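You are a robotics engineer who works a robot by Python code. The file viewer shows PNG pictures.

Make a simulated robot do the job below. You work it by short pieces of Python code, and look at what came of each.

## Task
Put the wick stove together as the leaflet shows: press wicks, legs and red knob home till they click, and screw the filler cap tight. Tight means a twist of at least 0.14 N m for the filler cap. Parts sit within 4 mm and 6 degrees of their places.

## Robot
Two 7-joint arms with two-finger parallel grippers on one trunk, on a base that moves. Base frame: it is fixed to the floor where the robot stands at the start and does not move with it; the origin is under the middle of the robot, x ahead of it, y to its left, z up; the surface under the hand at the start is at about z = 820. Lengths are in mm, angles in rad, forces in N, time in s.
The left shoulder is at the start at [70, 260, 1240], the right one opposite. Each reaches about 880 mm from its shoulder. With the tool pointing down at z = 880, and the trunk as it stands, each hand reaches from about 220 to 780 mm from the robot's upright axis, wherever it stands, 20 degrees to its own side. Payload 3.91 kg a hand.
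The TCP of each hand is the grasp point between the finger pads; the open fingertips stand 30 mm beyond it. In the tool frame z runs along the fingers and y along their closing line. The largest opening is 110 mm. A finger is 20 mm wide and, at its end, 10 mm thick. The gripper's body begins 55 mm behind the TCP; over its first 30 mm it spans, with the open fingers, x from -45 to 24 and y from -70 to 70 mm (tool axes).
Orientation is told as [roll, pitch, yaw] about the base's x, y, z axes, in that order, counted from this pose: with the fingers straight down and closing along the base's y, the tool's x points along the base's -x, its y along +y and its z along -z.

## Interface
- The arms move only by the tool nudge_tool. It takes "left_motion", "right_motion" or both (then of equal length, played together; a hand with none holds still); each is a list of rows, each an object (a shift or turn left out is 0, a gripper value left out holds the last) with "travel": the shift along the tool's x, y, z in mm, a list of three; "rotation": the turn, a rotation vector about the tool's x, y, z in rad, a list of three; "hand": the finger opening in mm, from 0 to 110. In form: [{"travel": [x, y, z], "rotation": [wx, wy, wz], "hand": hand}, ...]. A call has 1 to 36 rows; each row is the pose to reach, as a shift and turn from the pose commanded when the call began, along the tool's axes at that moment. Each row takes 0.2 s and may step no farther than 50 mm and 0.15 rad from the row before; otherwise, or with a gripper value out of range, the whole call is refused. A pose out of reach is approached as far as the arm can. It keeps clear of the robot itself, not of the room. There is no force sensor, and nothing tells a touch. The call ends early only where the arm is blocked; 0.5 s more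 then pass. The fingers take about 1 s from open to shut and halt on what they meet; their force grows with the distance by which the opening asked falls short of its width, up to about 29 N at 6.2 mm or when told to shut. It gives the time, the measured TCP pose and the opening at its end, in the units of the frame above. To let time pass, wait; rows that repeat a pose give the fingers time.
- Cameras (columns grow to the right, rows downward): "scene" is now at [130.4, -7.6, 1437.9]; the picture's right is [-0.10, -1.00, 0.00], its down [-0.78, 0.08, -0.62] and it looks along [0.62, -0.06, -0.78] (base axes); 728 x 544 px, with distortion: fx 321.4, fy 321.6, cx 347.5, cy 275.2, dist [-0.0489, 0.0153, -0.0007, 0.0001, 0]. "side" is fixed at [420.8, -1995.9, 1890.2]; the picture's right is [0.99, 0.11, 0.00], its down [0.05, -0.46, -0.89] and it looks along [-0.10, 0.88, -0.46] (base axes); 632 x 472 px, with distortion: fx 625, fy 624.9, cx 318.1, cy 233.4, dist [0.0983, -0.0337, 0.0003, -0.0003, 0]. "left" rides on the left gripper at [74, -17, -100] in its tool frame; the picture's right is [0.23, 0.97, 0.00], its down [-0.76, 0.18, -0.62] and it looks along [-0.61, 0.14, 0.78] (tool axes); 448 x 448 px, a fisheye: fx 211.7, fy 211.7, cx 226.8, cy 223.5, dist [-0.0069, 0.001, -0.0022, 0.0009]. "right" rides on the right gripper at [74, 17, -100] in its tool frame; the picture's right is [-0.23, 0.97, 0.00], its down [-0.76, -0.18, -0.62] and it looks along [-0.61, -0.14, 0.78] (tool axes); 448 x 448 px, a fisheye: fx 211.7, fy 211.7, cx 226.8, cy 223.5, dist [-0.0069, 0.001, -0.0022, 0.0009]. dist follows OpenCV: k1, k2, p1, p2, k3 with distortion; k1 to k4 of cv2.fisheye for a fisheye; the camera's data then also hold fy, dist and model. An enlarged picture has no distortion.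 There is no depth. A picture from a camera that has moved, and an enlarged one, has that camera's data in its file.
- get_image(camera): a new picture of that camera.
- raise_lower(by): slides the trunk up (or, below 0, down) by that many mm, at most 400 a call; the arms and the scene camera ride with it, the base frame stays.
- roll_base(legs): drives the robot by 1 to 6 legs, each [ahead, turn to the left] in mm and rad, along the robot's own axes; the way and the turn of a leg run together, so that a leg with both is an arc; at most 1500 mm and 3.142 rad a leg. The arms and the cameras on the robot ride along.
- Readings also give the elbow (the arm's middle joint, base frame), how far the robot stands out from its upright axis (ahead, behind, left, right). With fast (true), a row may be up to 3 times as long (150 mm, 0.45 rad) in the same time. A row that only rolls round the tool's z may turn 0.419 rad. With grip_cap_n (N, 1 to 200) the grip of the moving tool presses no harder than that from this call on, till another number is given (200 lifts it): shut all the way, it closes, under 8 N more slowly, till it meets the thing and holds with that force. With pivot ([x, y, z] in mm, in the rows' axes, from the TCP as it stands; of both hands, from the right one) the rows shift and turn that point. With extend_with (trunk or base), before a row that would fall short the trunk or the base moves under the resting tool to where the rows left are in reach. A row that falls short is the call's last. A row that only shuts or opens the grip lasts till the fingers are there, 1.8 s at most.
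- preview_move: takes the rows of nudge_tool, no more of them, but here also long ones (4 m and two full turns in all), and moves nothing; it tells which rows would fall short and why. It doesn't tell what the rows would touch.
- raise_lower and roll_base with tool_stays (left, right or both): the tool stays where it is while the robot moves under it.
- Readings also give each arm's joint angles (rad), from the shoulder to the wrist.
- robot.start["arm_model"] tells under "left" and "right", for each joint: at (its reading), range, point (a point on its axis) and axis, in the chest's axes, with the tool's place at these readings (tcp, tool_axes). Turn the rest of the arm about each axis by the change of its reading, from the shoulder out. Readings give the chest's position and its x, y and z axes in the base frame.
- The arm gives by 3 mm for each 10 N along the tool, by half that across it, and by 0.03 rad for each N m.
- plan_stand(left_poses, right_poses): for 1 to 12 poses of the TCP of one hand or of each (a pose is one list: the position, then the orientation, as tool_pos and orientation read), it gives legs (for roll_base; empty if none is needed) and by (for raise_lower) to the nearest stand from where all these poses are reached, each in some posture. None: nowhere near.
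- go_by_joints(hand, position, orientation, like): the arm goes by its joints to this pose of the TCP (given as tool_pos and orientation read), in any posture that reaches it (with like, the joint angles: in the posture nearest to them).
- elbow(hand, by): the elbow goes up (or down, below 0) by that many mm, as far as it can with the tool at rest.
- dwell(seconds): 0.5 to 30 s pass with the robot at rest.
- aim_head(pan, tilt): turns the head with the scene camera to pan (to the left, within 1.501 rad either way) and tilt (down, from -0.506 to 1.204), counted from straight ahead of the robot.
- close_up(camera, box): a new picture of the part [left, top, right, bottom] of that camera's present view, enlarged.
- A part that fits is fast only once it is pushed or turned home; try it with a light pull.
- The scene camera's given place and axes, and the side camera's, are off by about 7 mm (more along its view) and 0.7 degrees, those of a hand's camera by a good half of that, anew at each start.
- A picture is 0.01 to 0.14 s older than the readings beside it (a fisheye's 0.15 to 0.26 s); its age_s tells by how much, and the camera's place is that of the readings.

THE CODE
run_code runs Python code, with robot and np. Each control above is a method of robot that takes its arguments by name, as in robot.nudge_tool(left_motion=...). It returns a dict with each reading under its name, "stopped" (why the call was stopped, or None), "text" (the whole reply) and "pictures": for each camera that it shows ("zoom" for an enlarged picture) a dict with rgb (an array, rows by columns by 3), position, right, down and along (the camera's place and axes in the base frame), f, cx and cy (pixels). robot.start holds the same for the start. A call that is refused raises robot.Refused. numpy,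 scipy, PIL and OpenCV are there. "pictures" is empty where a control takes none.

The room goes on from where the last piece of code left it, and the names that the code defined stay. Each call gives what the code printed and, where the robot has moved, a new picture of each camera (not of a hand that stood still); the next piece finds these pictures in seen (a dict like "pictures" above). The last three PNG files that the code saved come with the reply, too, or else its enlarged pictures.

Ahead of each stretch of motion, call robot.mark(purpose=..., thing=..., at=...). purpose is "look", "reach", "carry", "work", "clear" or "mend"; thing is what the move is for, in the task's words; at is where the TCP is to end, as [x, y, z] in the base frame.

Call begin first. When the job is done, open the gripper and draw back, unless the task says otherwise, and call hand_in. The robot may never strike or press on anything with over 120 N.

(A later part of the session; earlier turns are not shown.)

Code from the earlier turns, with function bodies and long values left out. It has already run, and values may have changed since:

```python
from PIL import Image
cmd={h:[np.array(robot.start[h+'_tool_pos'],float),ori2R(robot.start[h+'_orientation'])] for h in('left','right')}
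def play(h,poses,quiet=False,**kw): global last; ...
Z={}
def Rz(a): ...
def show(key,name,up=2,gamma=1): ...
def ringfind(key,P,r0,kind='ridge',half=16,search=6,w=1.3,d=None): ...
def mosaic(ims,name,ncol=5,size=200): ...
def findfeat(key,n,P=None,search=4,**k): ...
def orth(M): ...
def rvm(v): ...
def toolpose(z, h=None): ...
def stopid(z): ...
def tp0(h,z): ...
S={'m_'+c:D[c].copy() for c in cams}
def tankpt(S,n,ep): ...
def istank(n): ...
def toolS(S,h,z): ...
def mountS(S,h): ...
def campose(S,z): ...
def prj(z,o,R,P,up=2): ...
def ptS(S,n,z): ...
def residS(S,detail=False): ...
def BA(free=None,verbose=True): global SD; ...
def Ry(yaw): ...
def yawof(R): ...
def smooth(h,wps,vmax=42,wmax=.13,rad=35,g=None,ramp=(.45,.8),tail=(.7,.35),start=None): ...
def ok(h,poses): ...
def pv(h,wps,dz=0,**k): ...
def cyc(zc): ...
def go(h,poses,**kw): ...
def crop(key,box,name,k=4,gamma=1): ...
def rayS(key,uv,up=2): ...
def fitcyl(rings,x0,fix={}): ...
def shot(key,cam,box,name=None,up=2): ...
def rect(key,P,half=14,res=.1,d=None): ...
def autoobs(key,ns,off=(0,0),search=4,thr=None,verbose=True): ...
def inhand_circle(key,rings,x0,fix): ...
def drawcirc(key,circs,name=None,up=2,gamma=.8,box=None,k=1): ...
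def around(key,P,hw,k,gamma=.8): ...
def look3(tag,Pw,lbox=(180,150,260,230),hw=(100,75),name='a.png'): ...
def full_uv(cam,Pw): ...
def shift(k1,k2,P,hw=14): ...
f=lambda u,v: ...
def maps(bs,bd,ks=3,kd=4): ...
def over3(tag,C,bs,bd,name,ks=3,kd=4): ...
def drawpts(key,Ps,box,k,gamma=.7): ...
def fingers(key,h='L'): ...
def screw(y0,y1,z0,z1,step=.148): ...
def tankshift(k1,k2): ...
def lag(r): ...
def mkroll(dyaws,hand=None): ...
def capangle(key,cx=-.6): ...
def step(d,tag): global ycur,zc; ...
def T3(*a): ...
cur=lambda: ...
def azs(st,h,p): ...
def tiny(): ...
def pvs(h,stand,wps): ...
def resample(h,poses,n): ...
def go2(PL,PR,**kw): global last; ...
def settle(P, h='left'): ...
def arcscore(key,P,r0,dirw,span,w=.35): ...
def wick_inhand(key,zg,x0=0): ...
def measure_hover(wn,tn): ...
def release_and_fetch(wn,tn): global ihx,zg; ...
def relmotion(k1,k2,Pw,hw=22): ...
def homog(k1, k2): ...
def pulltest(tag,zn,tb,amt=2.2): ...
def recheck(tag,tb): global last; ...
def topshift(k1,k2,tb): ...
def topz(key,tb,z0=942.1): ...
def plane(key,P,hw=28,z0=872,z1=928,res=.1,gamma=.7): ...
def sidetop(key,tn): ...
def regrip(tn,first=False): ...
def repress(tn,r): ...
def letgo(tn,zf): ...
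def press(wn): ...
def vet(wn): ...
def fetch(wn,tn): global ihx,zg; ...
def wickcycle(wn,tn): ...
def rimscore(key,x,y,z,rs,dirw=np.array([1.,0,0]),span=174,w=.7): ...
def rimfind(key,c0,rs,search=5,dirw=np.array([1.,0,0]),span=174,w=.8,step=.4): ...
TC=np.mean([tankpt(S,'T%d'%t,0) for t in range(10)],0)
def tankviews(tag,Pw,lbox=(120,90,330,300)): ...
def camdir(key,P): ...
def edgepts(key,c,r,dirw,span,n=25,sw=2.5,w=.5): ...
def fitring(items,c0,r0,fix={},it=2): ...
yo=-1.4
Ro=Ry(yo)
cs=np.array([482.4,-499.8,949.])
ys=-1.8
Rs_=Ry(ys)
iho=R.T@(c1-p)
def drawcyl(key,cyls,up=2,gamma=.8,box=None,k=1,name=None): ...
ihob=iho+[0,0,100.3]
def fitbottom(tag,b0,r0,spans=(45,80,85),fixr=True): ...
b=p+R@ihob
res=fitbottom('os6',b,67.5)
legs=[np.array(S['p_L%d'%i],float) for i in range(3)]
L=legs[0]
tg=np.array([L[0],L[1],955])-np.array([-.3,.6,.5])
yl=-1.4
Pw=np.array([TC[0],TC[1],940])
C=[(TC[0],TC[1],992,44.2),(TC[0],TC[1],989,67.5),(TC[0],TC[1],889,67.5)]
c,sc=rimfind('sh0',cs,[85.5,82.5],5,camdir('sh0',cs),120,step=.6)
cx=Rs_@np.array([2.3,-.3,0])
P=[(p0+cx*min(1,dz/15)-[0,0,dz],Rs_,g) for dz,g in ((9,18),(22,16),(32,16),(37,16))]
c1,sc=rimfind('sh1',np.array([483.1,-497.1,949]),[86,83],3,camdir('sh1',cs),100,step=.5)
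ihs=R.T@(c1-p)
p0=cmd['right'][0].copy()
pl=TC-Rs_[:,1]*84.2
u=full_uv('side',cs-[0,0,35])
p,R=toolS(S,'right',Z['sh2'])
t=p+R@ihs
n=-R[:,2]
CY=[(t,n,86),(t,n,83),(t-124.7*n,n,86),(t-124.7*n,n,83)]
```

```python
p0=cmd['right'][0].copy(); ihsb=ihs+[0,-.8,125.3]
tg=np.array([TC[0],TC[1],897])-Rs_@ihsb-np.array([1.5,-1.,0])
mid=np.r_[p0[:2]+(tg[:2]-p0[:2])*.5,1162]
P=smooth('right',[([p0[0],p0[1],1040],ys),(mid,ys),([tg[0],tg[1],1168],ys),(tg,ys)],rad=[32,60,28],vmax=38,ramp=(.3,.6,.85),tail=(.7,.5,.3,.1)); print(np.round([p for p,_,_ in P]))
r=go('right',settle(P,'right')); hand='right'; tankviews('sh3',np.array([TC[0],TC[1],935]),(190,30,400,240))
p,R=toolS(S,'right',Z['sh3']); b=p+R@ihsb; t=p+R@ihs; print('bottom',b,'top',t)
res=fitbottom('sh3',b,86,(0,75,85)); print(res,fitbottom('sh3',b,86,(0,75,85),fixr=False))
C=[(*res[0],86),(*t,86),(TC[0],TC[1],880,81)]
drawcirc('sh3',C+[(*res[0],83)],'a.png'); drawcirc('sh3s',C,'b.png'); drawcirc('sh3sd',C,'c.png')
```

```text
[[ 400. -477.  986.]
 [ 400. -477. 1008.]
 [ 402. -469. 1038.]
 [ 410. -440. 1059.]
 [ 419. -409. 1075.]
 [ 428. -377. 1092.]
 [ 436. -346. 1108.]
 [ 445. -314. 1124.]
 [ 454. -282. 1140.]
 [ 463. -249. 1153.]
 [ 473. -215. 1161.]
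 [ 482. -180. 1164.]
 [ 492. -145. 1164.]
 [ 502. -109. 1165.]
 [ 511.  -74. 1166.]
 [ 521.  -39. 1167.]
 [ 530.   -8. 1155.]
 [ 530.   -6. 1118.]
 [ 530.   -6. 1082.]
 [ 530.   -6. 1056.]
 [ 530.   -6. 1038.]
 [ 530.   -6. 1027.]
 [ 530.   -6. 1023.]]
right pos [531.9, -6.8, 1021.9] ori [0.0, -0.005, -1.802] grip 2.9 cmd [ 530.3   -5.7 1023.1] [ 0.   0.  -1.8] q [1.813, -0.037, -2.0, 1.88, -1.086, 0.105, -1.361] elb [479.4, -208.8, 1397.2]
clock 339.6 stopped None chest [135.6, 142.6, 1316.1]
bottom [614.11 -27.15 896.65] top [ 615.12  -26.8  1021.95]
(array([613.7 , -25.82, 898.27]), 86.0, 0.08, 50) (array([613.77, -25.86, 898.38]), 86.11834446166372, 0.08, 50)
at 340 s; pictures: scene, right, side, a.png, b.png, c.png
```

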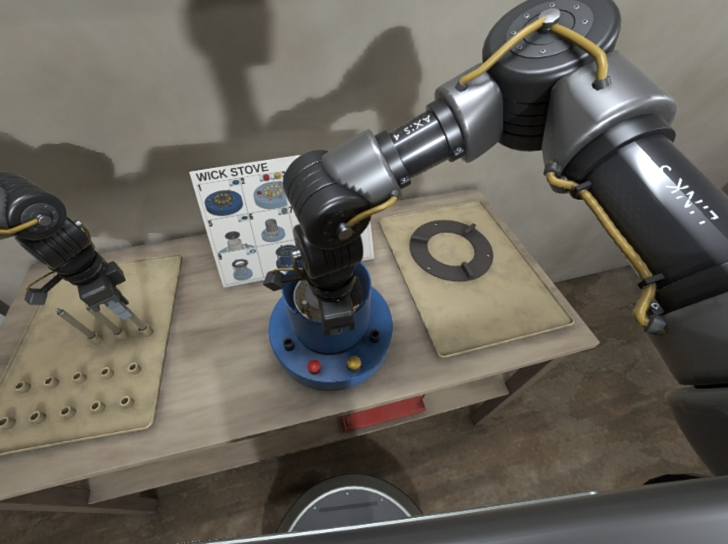

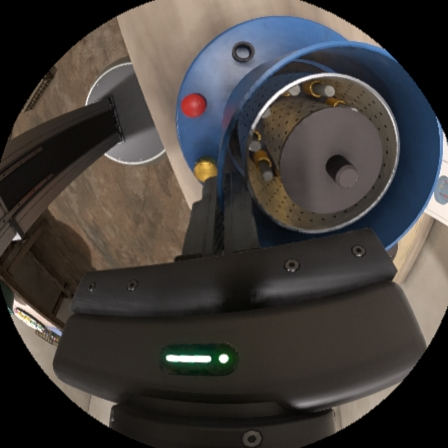

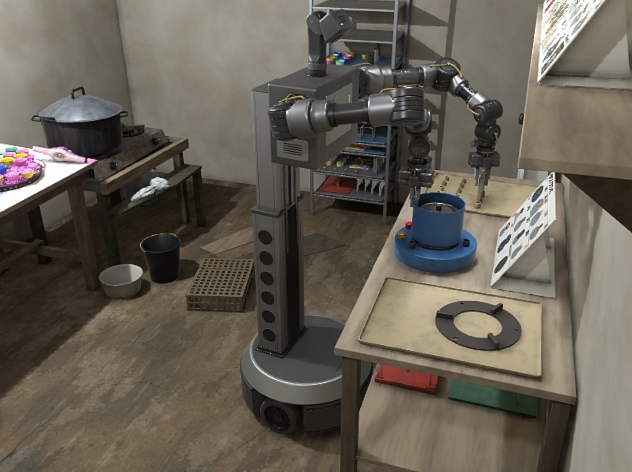

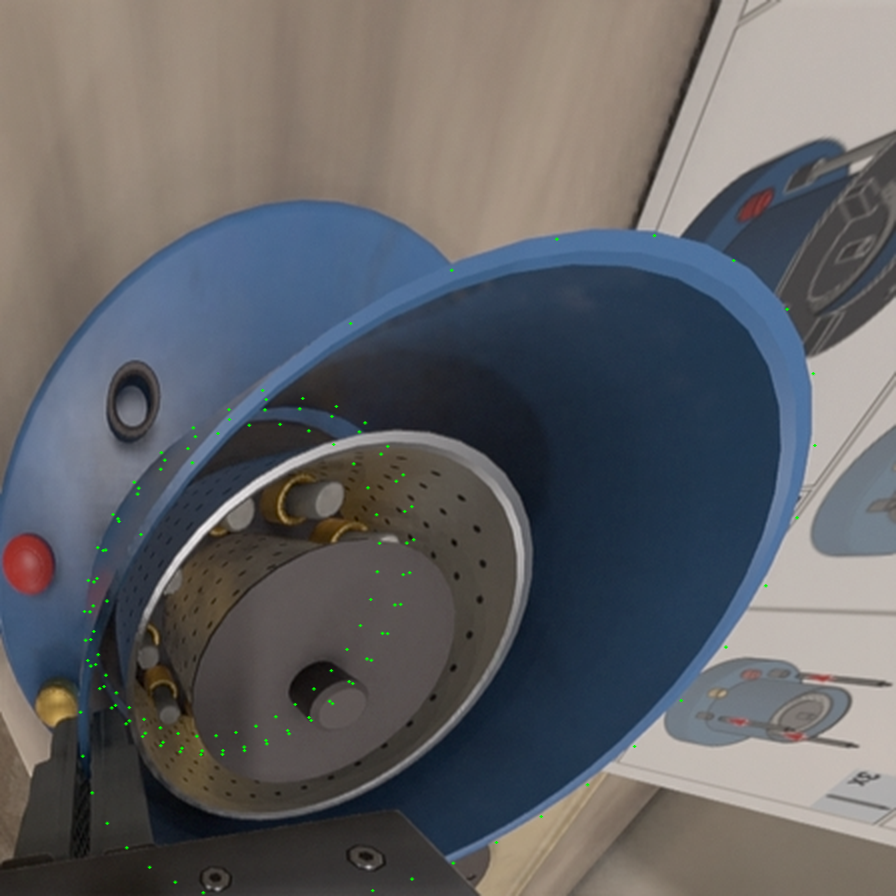

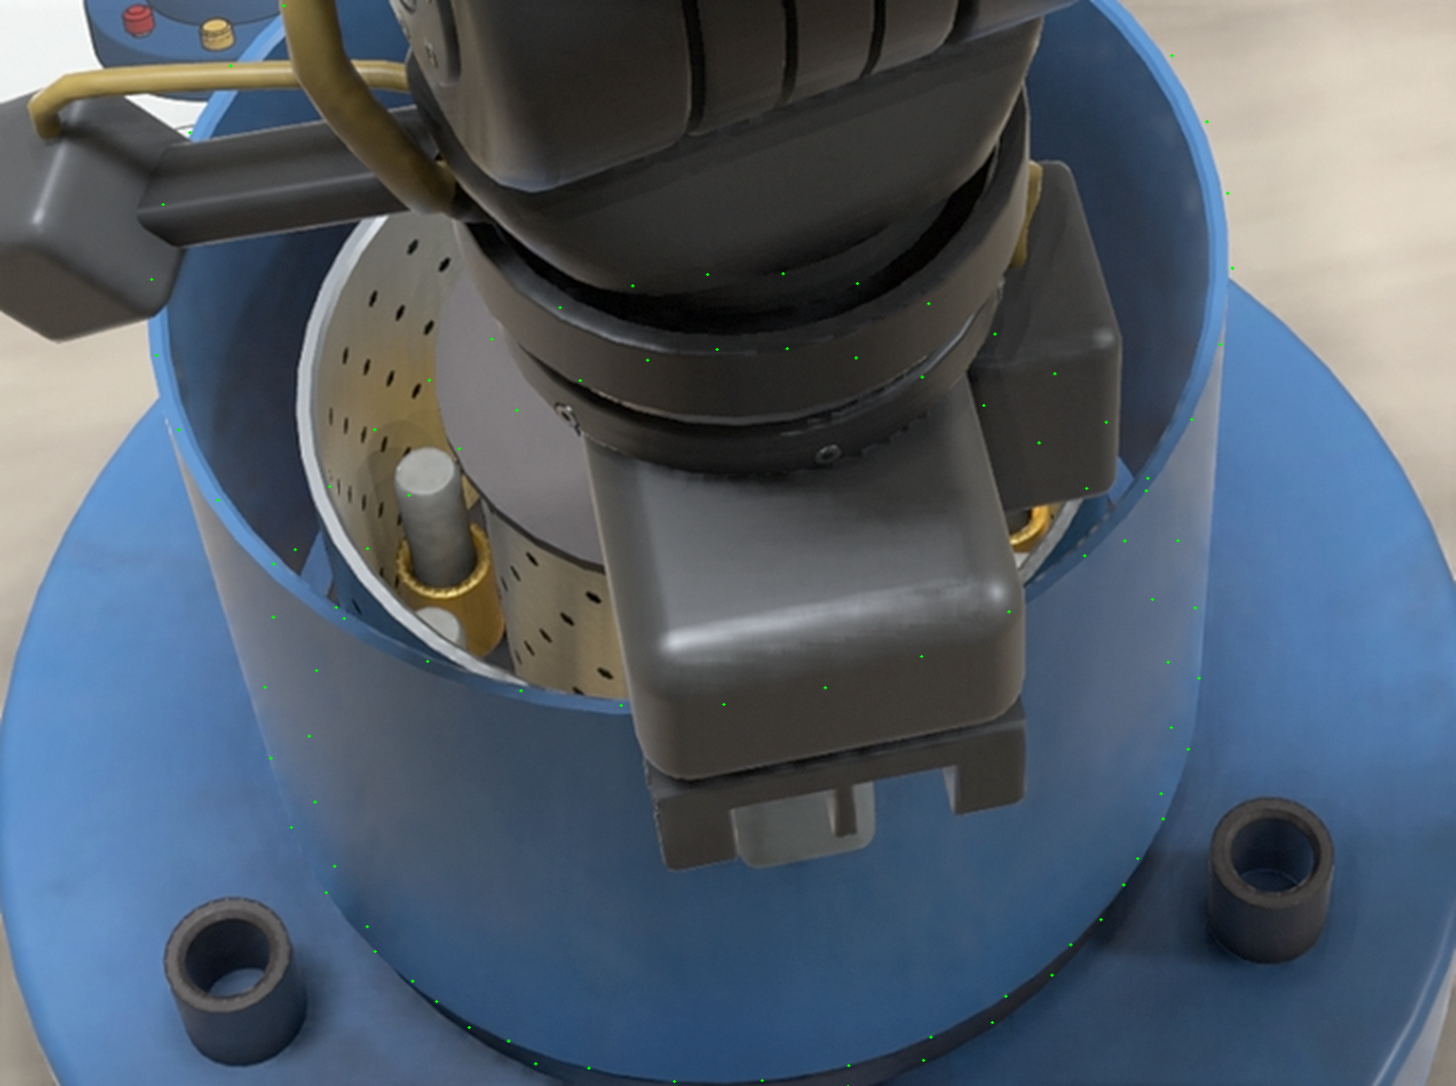

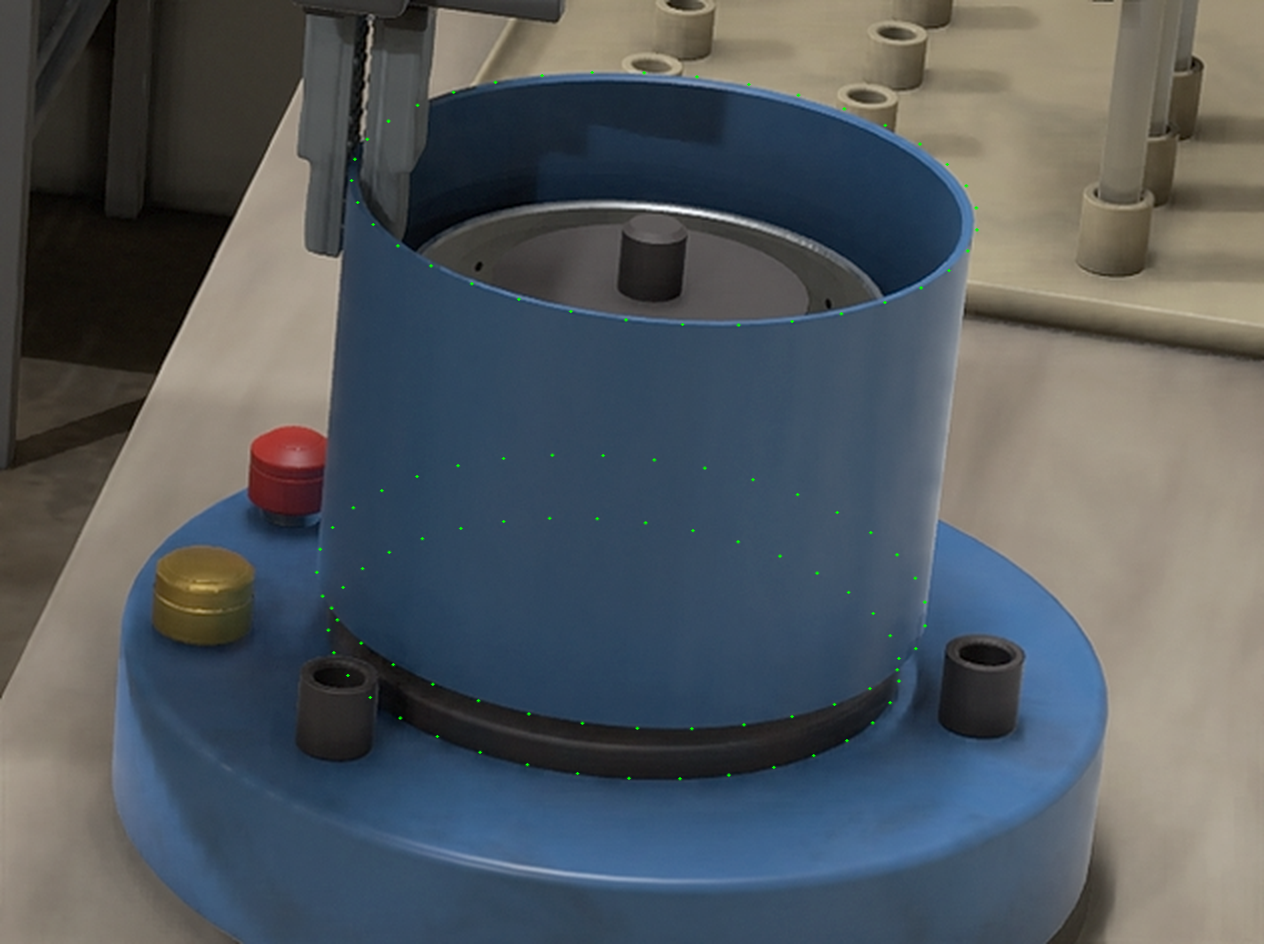

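```python
p0=cmd['right'][0].copy(); cx=np.array([-.4,-.1,0])
r=go('right',[(p0+cx-[0,0,dz],Rs_,None) for dz in (4,8.5,13,16.5,17.8,18.1)])
tankviews('sh4',np.array([TC[0],TC[1],925]),(190,30,400,240))
p,R=toolS(S,'right',Z['sh4']); b=p+R@ihsb; t=p+R@ihs; print('bottom',b,'top',t)
res=fitbottom('sh4',b,86,(0,75,85)); print(res)
C=[(TC[0],TC[1],880,86),(TC[0],TC[1],1005,86)]
drawcirc('sh4s',C,'b.png'); drawcirc('sh4sd',C,'c.png')
```

```text
right pos [531.8, -7.6, 1004.5] ori [0.0, -0.003, -1.802] grip 2.9 cmd [ 529.9   -5.8 1005. ] [ 0.   0.  -1.8] q [1.778, -0.042, -2.023, 1.862, -1.075, 0.072, -1.375] elb [482.0, -208.1, 1382.3]
clock 340.8 stopped None chest [135.7, 142.2, 1316.1]
bottom [614.02 -27.79 878.81] top [ 614.95  -27.71 1004.11]
(array([615.16, -27.2 , 878.26]), 86.0, 0.23, 49)
at 341 s; pictures: scene, right, side, b.png, c.png
```

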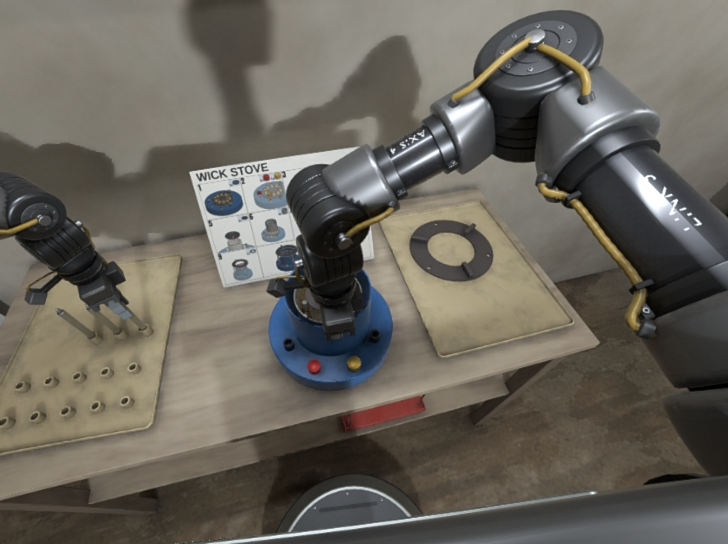

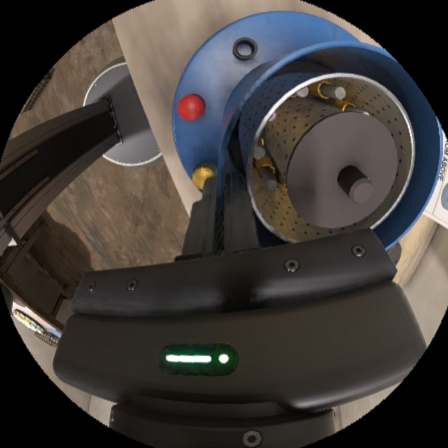

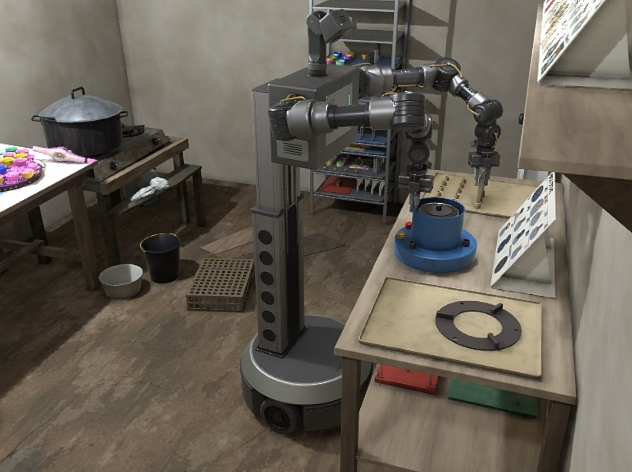

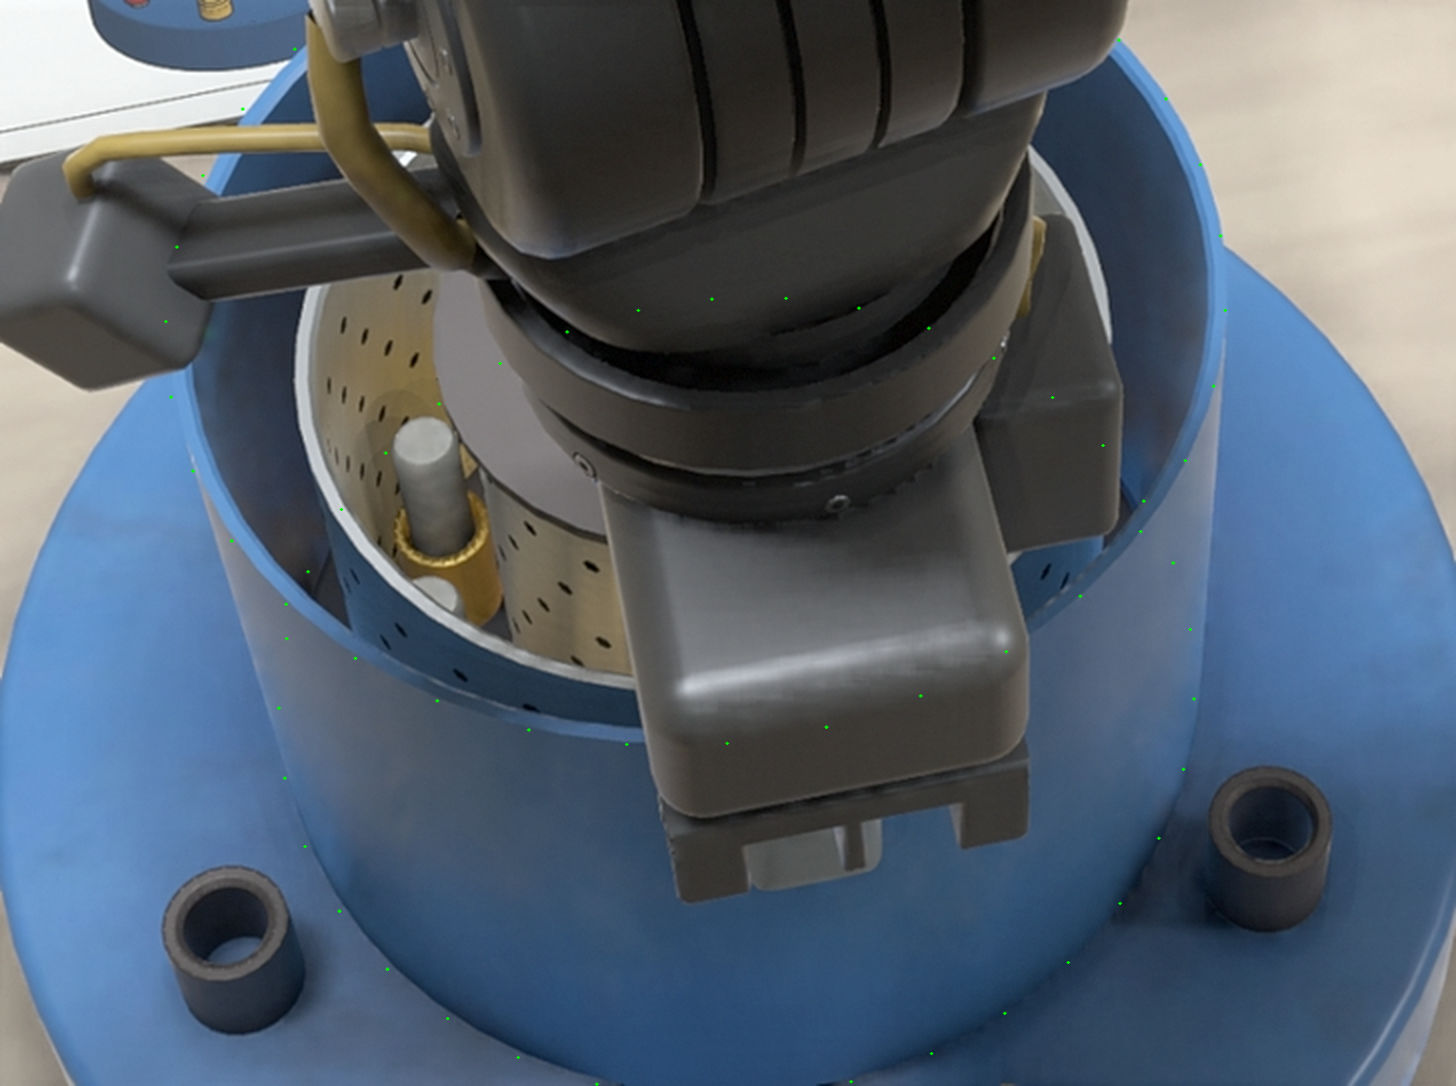

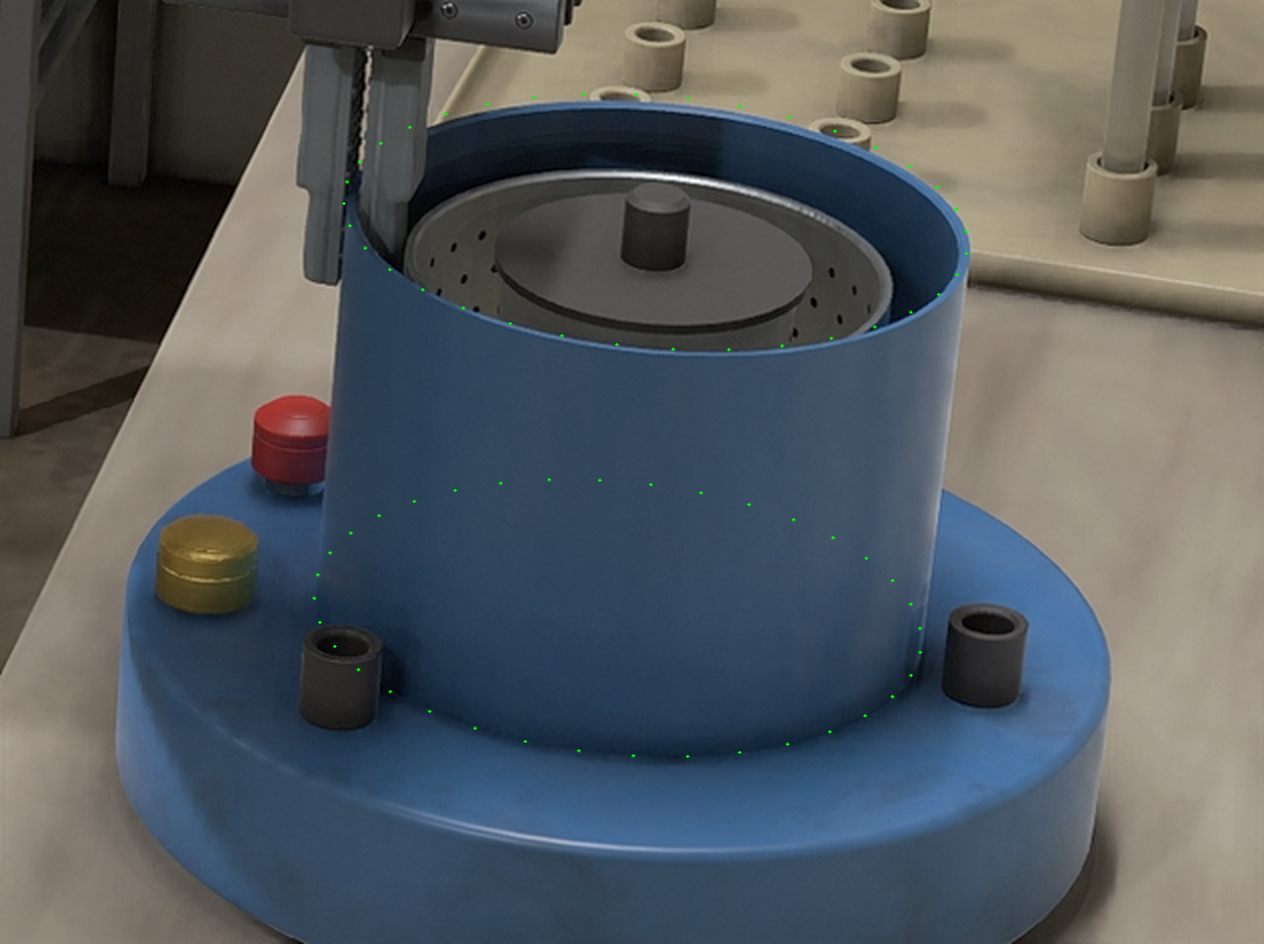

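```python
p0=cmd['right'][0].copy(); q=p0+Rs_@np.array([0,-.5,0])
robot.mark(purpose='clear',thing='shield',at=[425,-345,1075])
play('right',[(q,Rs_,7.5)],quiet=True)
P=smooth('right',[([q[0],q[1],1075],ys),([425,-345,1075],ys)],rad=[22],vmax=46,ramp=(.25,.5,.8),tail=(.7,.35))
P=[(p,R,7.5 if i<4 else 64) for i,(p,R,g) in enumerate(P)]; print(np.round([p for p,_,_ in P]))
r=go('right',settle(P,'right'))
Pw=np.array([TC[0],TC[1],945]); u=full_uv('scene',Pw); shot('sh5s','scene',[u[0]-72,u[1]-54,u[0]+73,u[1]+54]); u=full_uv('side',Pw); shot('sh5sd','side',[u[0]-52,u[1]-39,u[0]+53,u[1]+39])
c0=np.array([TC[0],TC[1],1004.5])
print('shield top',fitring([('sh5s',-camdir('sh5s',c0),110,2.),('sh5sd',-camdir('sh5sd',c0),90,2)],c0,86))
c0=np.array([TC[0],TC[1],992.]); print('lid',fitring([('sh5s',-camdir('sh5s',c0),110,2.),('sh5sd',-camdir('sh5sd',c0),90,2)],c0,44.2))
C=[(TC[0],TC[1],992,44.2),(TC[0],TC[1],989,67.5),(TC[0],TC[1],1004.5,86)]+[(*tankpt(S,n,0),7.3) for n in('Sl','Sr','Sf')]
drawcirc('sh5s',C,'b.png'); drawcirc('sh5sd',C,'c.png')
shot('L0a','left',(170,130,280,240)); p,R=toolS(S,'left',Z['L0a']); L=legs[0]; print(R.T@(L-p),p)
drawcirc('L0a',[(L[0],L[1],954.5,6.7),(L[0],L[1],848,10.7),(L[0],L[1],967.6,.5)],'a.png')
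```

```text
[[ 529.   -6. 1016.]
 [ 529.   -6. 1038.]
 [ 527.  -12. 1070.]
 [ 515.  -53. 1075.]
 [ 502.  -94. 1075.]
 [ 489. -135. 1075.]
 [ 477. -177. 1075.]
 [ 464. -218. 1075.]
 [ 451. -260. 1075.]
 [ 438. -301. 1075.]
 [ 429. -330. 1075.]
 [ 425. -345. 1075.]]
right pos [425.7, -345.6, 1073.9] ori [-0.002, -0.005, -1.804] grip 63.3 cmd [ 425. -345. 1075.] [ 0.   0.  -1.8] q [2.066, 0.901, -2.227, 2.136, -1.201, 0.12, -2.089] elb [240.3, -468.8, 1421.4]
clock 344.6 stopped None chest [136.2, 142.4, 1317.6]
shield top (array([ 613.8 ,  -26.47, 1003.23]), 85.66356023381526, 0.14, 50)
lid (array([614.09, -25.87, 992.44]), 44.01121802637637, 0.07, 49)
[ -0.96   0.08 -12.83] [806.61 379.69 954.52]
at 345 s; pictures: scene, right, side, b.png, c.png, a.png
```

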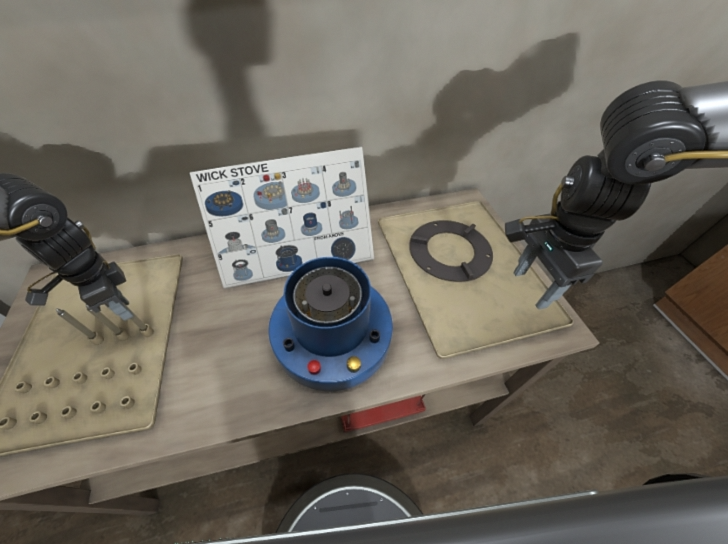

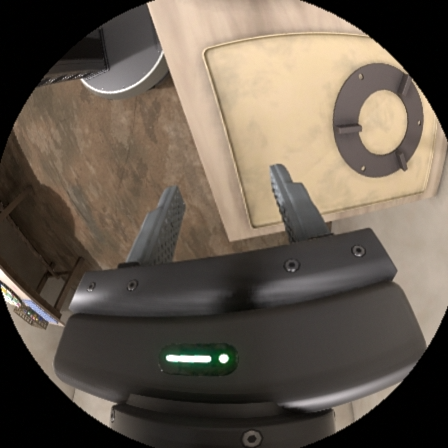

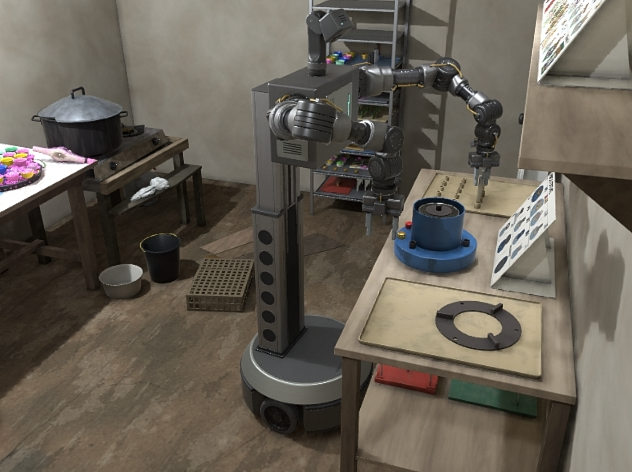

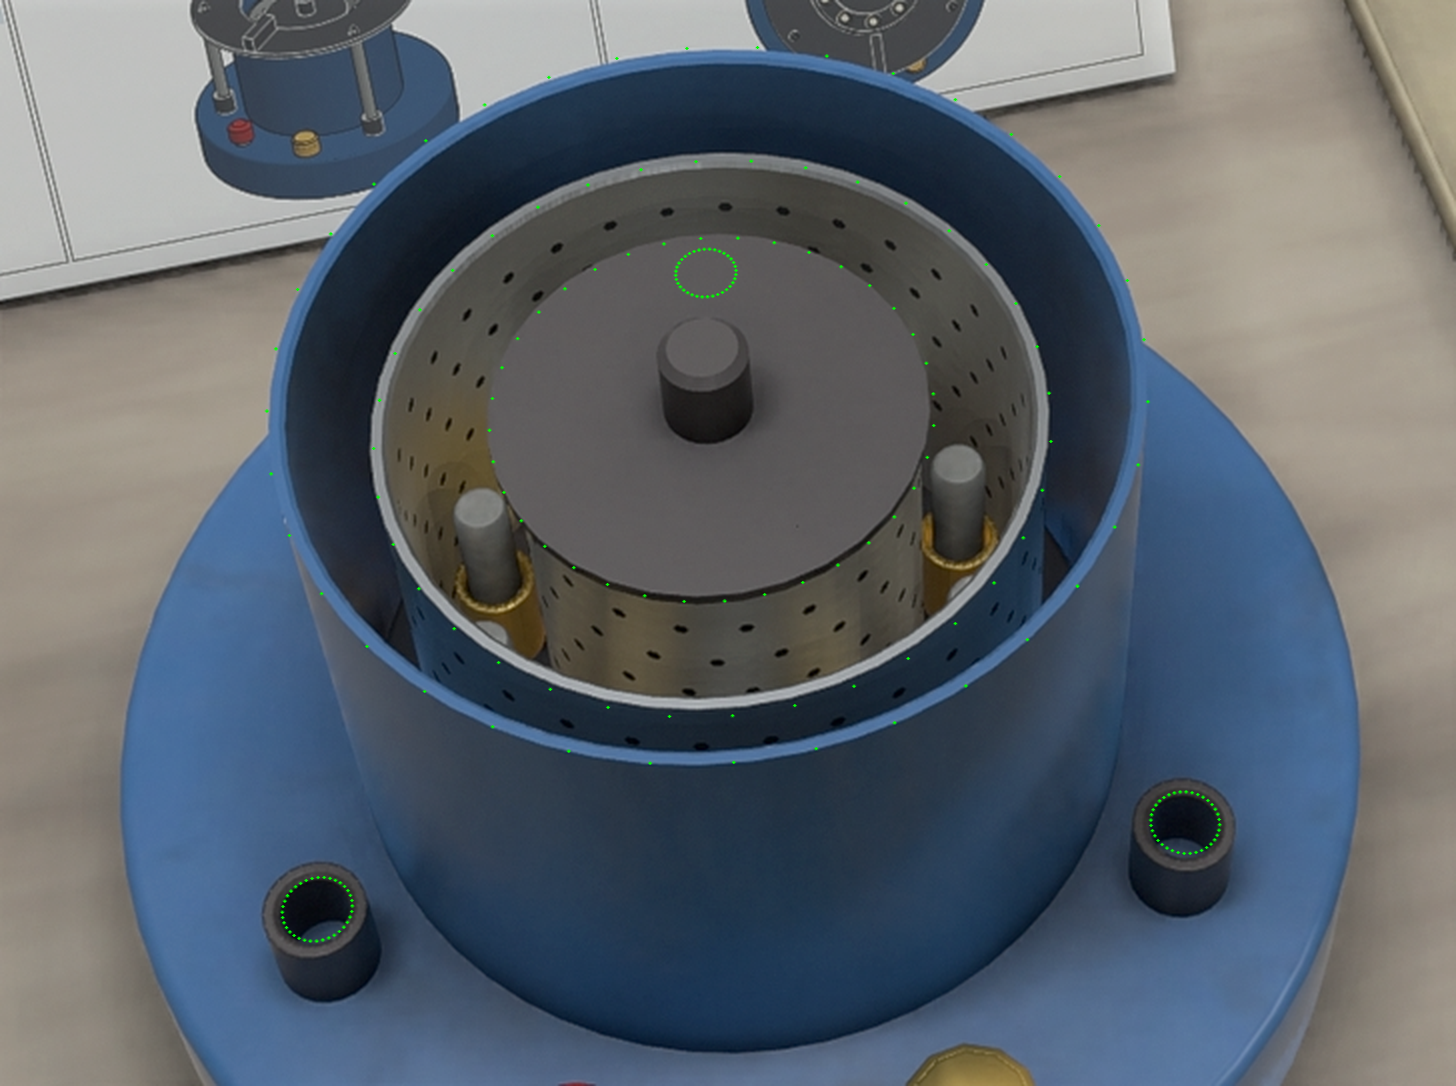

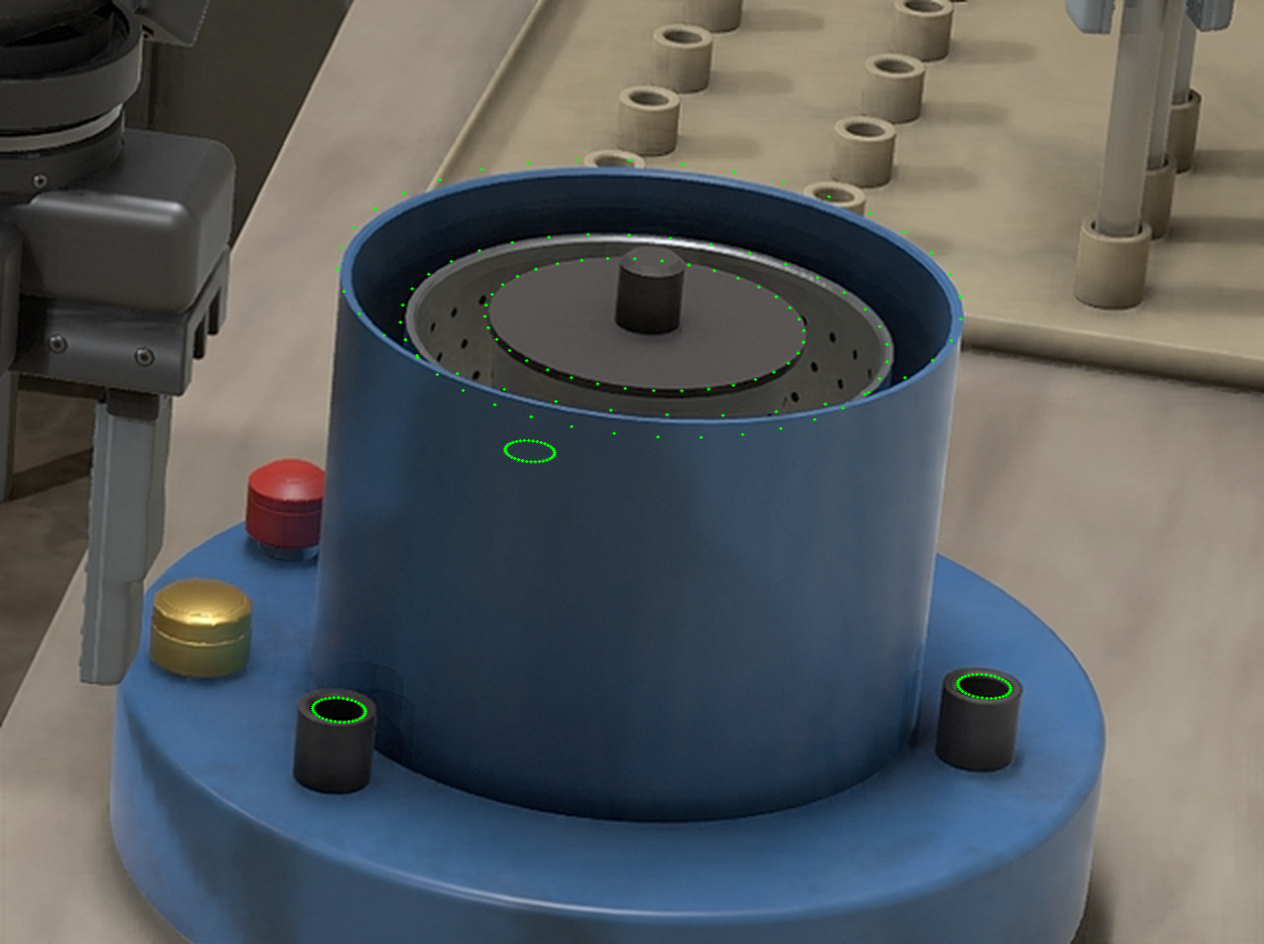

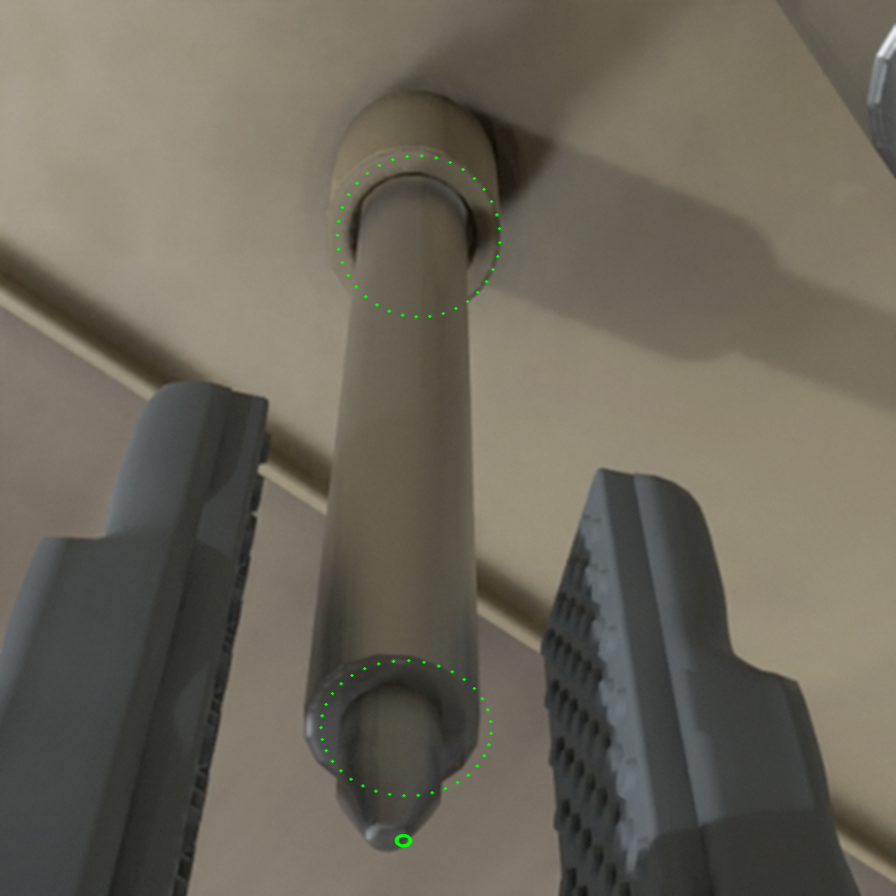

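```python
c0=np.array([TC[0]+1,TC[1],989.]); print('outer sleeve',fitring([('sh5s',-camdir('sh5s',c0),170,1.5),('sh5sd',-camdir('sh5sd',c0),80,1.5)],c0,67.5))
Rl=Ry(yl); p0=cmd['left'][0].copy(); q=p0+Rl@np.array([-.3,-.8,0])
robot.mark(purpose='reach',thing='leg',at=[legs[0][0],legs[0][1],955])
r=play('left',[(q,Rl,20),(q,Rl,0)]); assert 11<r['left_grip_width']<15
shot('L0g','left',(170,130,280,240)); p,R=toolS(S,'left',Z['L0g']); zgl=p[2]; print(p)
def leg_inhand(key,zgl,x0=-.5):
    p,R=toolS(S,'left',Z[key]); xs=np.arange(x0-3,x0+3.01,.05); ys_=(-.4,-.2,0,.2,.4,.6)
    sc=np.array([arcscore(key,p+np.stack([xs,0*xs+y,0*xs+zgl-954.5],1)@R.T,6.75,R[:,0],100,.5) for y in ys_]); i,j=np.unravel_index(sc.argmax(),sc.shape)
    return np.array([xs[j],ys_[i],zgl-954.5]),sc.max()
ihg,sc=leg_inhand('L0g',zgl); print(ihg,sc); foot_t=np.array([ihg[0],.2,zgl-824.3])
so=tankpt(S,'Sl',0); tg=so+[0,0,12]-Rl@foot_t-np.array([1.2,0,.3])
robot.mark(purpose='carry',thing='leg',at=[so[0],so[1],1010])
P=smooth('left',[([q[0],q[1],1020],yl),([tg[0]+50,tg[1]+70,1056],yl),(tg,yl)],rad=[26,50],vmax=42,ramp=(.25,.5,.8),tail=(.7,.35,.1)); print(np.round([p for p,_,_ in P]))
r=go('left',settle(P))
def legviews(tag,sn,lbox=(180,105,270,195)):
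    so=tankpt(S,sn,0); shot(tag,'left',lbox)
    u=full_uv('scene',so+[0,0,40]); shot(tag+'s','scene',[u[0]-60,u[1]-45,u[0]+61,u[1]+45]); u=full_uv('side',so+[0,0,60]); shot(tag+'sd','side',[u[0]-52,u[1]-39,u[0]+53,u[1]+39])
legviews('L0h','Sl'); p,R=toolS(S,'left',Z['L0h']); f=p+R@foot_t; print('foot',f,'socket',so)
C=[(*so,7.3),(*(f+[0,0,3]),6.8),(*f,4.5),(*(p+R@ihg),6.8)]
drawcirc('L0h',C,'a.png'); drawcirc('L0hs',C,'b.png'); drawcirc('L0hsd',C,'c.png')
```

```text
outer sleeve (array([614.76, -26.31, 989.57]), 67.75679546111584, 0.07, 50)
left pos [807.0, 379.1, 954.1] ori [0.001, 0.001, -1.399] grip 13.0 cmd [806.3 377.7 954.5] [ 0.   0.  -1.4] q [1.655, 0.805, -2.136, 1.389, -1.082, 0.143, 1.114] elb [638.6, 508.1, 1326.4]
clock 345.7 stopped None chest [135.8, 142.4, 1317.6]
[807.09 378.38 954.59]
[0.1  0.   0.09] 0.33719525
[[ 806.  378.  965.]
 [ 806.  378.  985.]
 [ 802.  372. 1015.]
 [ 780.  341. 1026.]
 [ 757.  309. 1031.]
 [ 734.  277. 1036.]
 [ 711.  244. 1041.]
 [ 688.  212. 1046.]
 [ 665.  180. 1051.]
 [ 642.  147. 1053.]
 [ 619.  115. 1050.]
 [ 603.   92. 1046.]
 [ 594.   81. 1044.]
 [ 592.   78. 1043.]]
left pos [593.5, 77.3, 1043.0] ori [0.003, 0.001, -1.399] grip 12.9 cmd [ 592.2   77.8 1043. ] [ 0.   0.  -1.4] q [1.796, 0.215, -1.922, 1.955, -1.215, 0.091, 2.227] elb [648.4, 291.7, 1390.1]
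clock 348.9 stopped None chest [135.9, 140.9, 1315.5]
foot [594.53  77.63 912.22] socket [593.55  77.92 900.98]
at 349 s; pictures: scene, left, side, a.png, b.png, c.png
```

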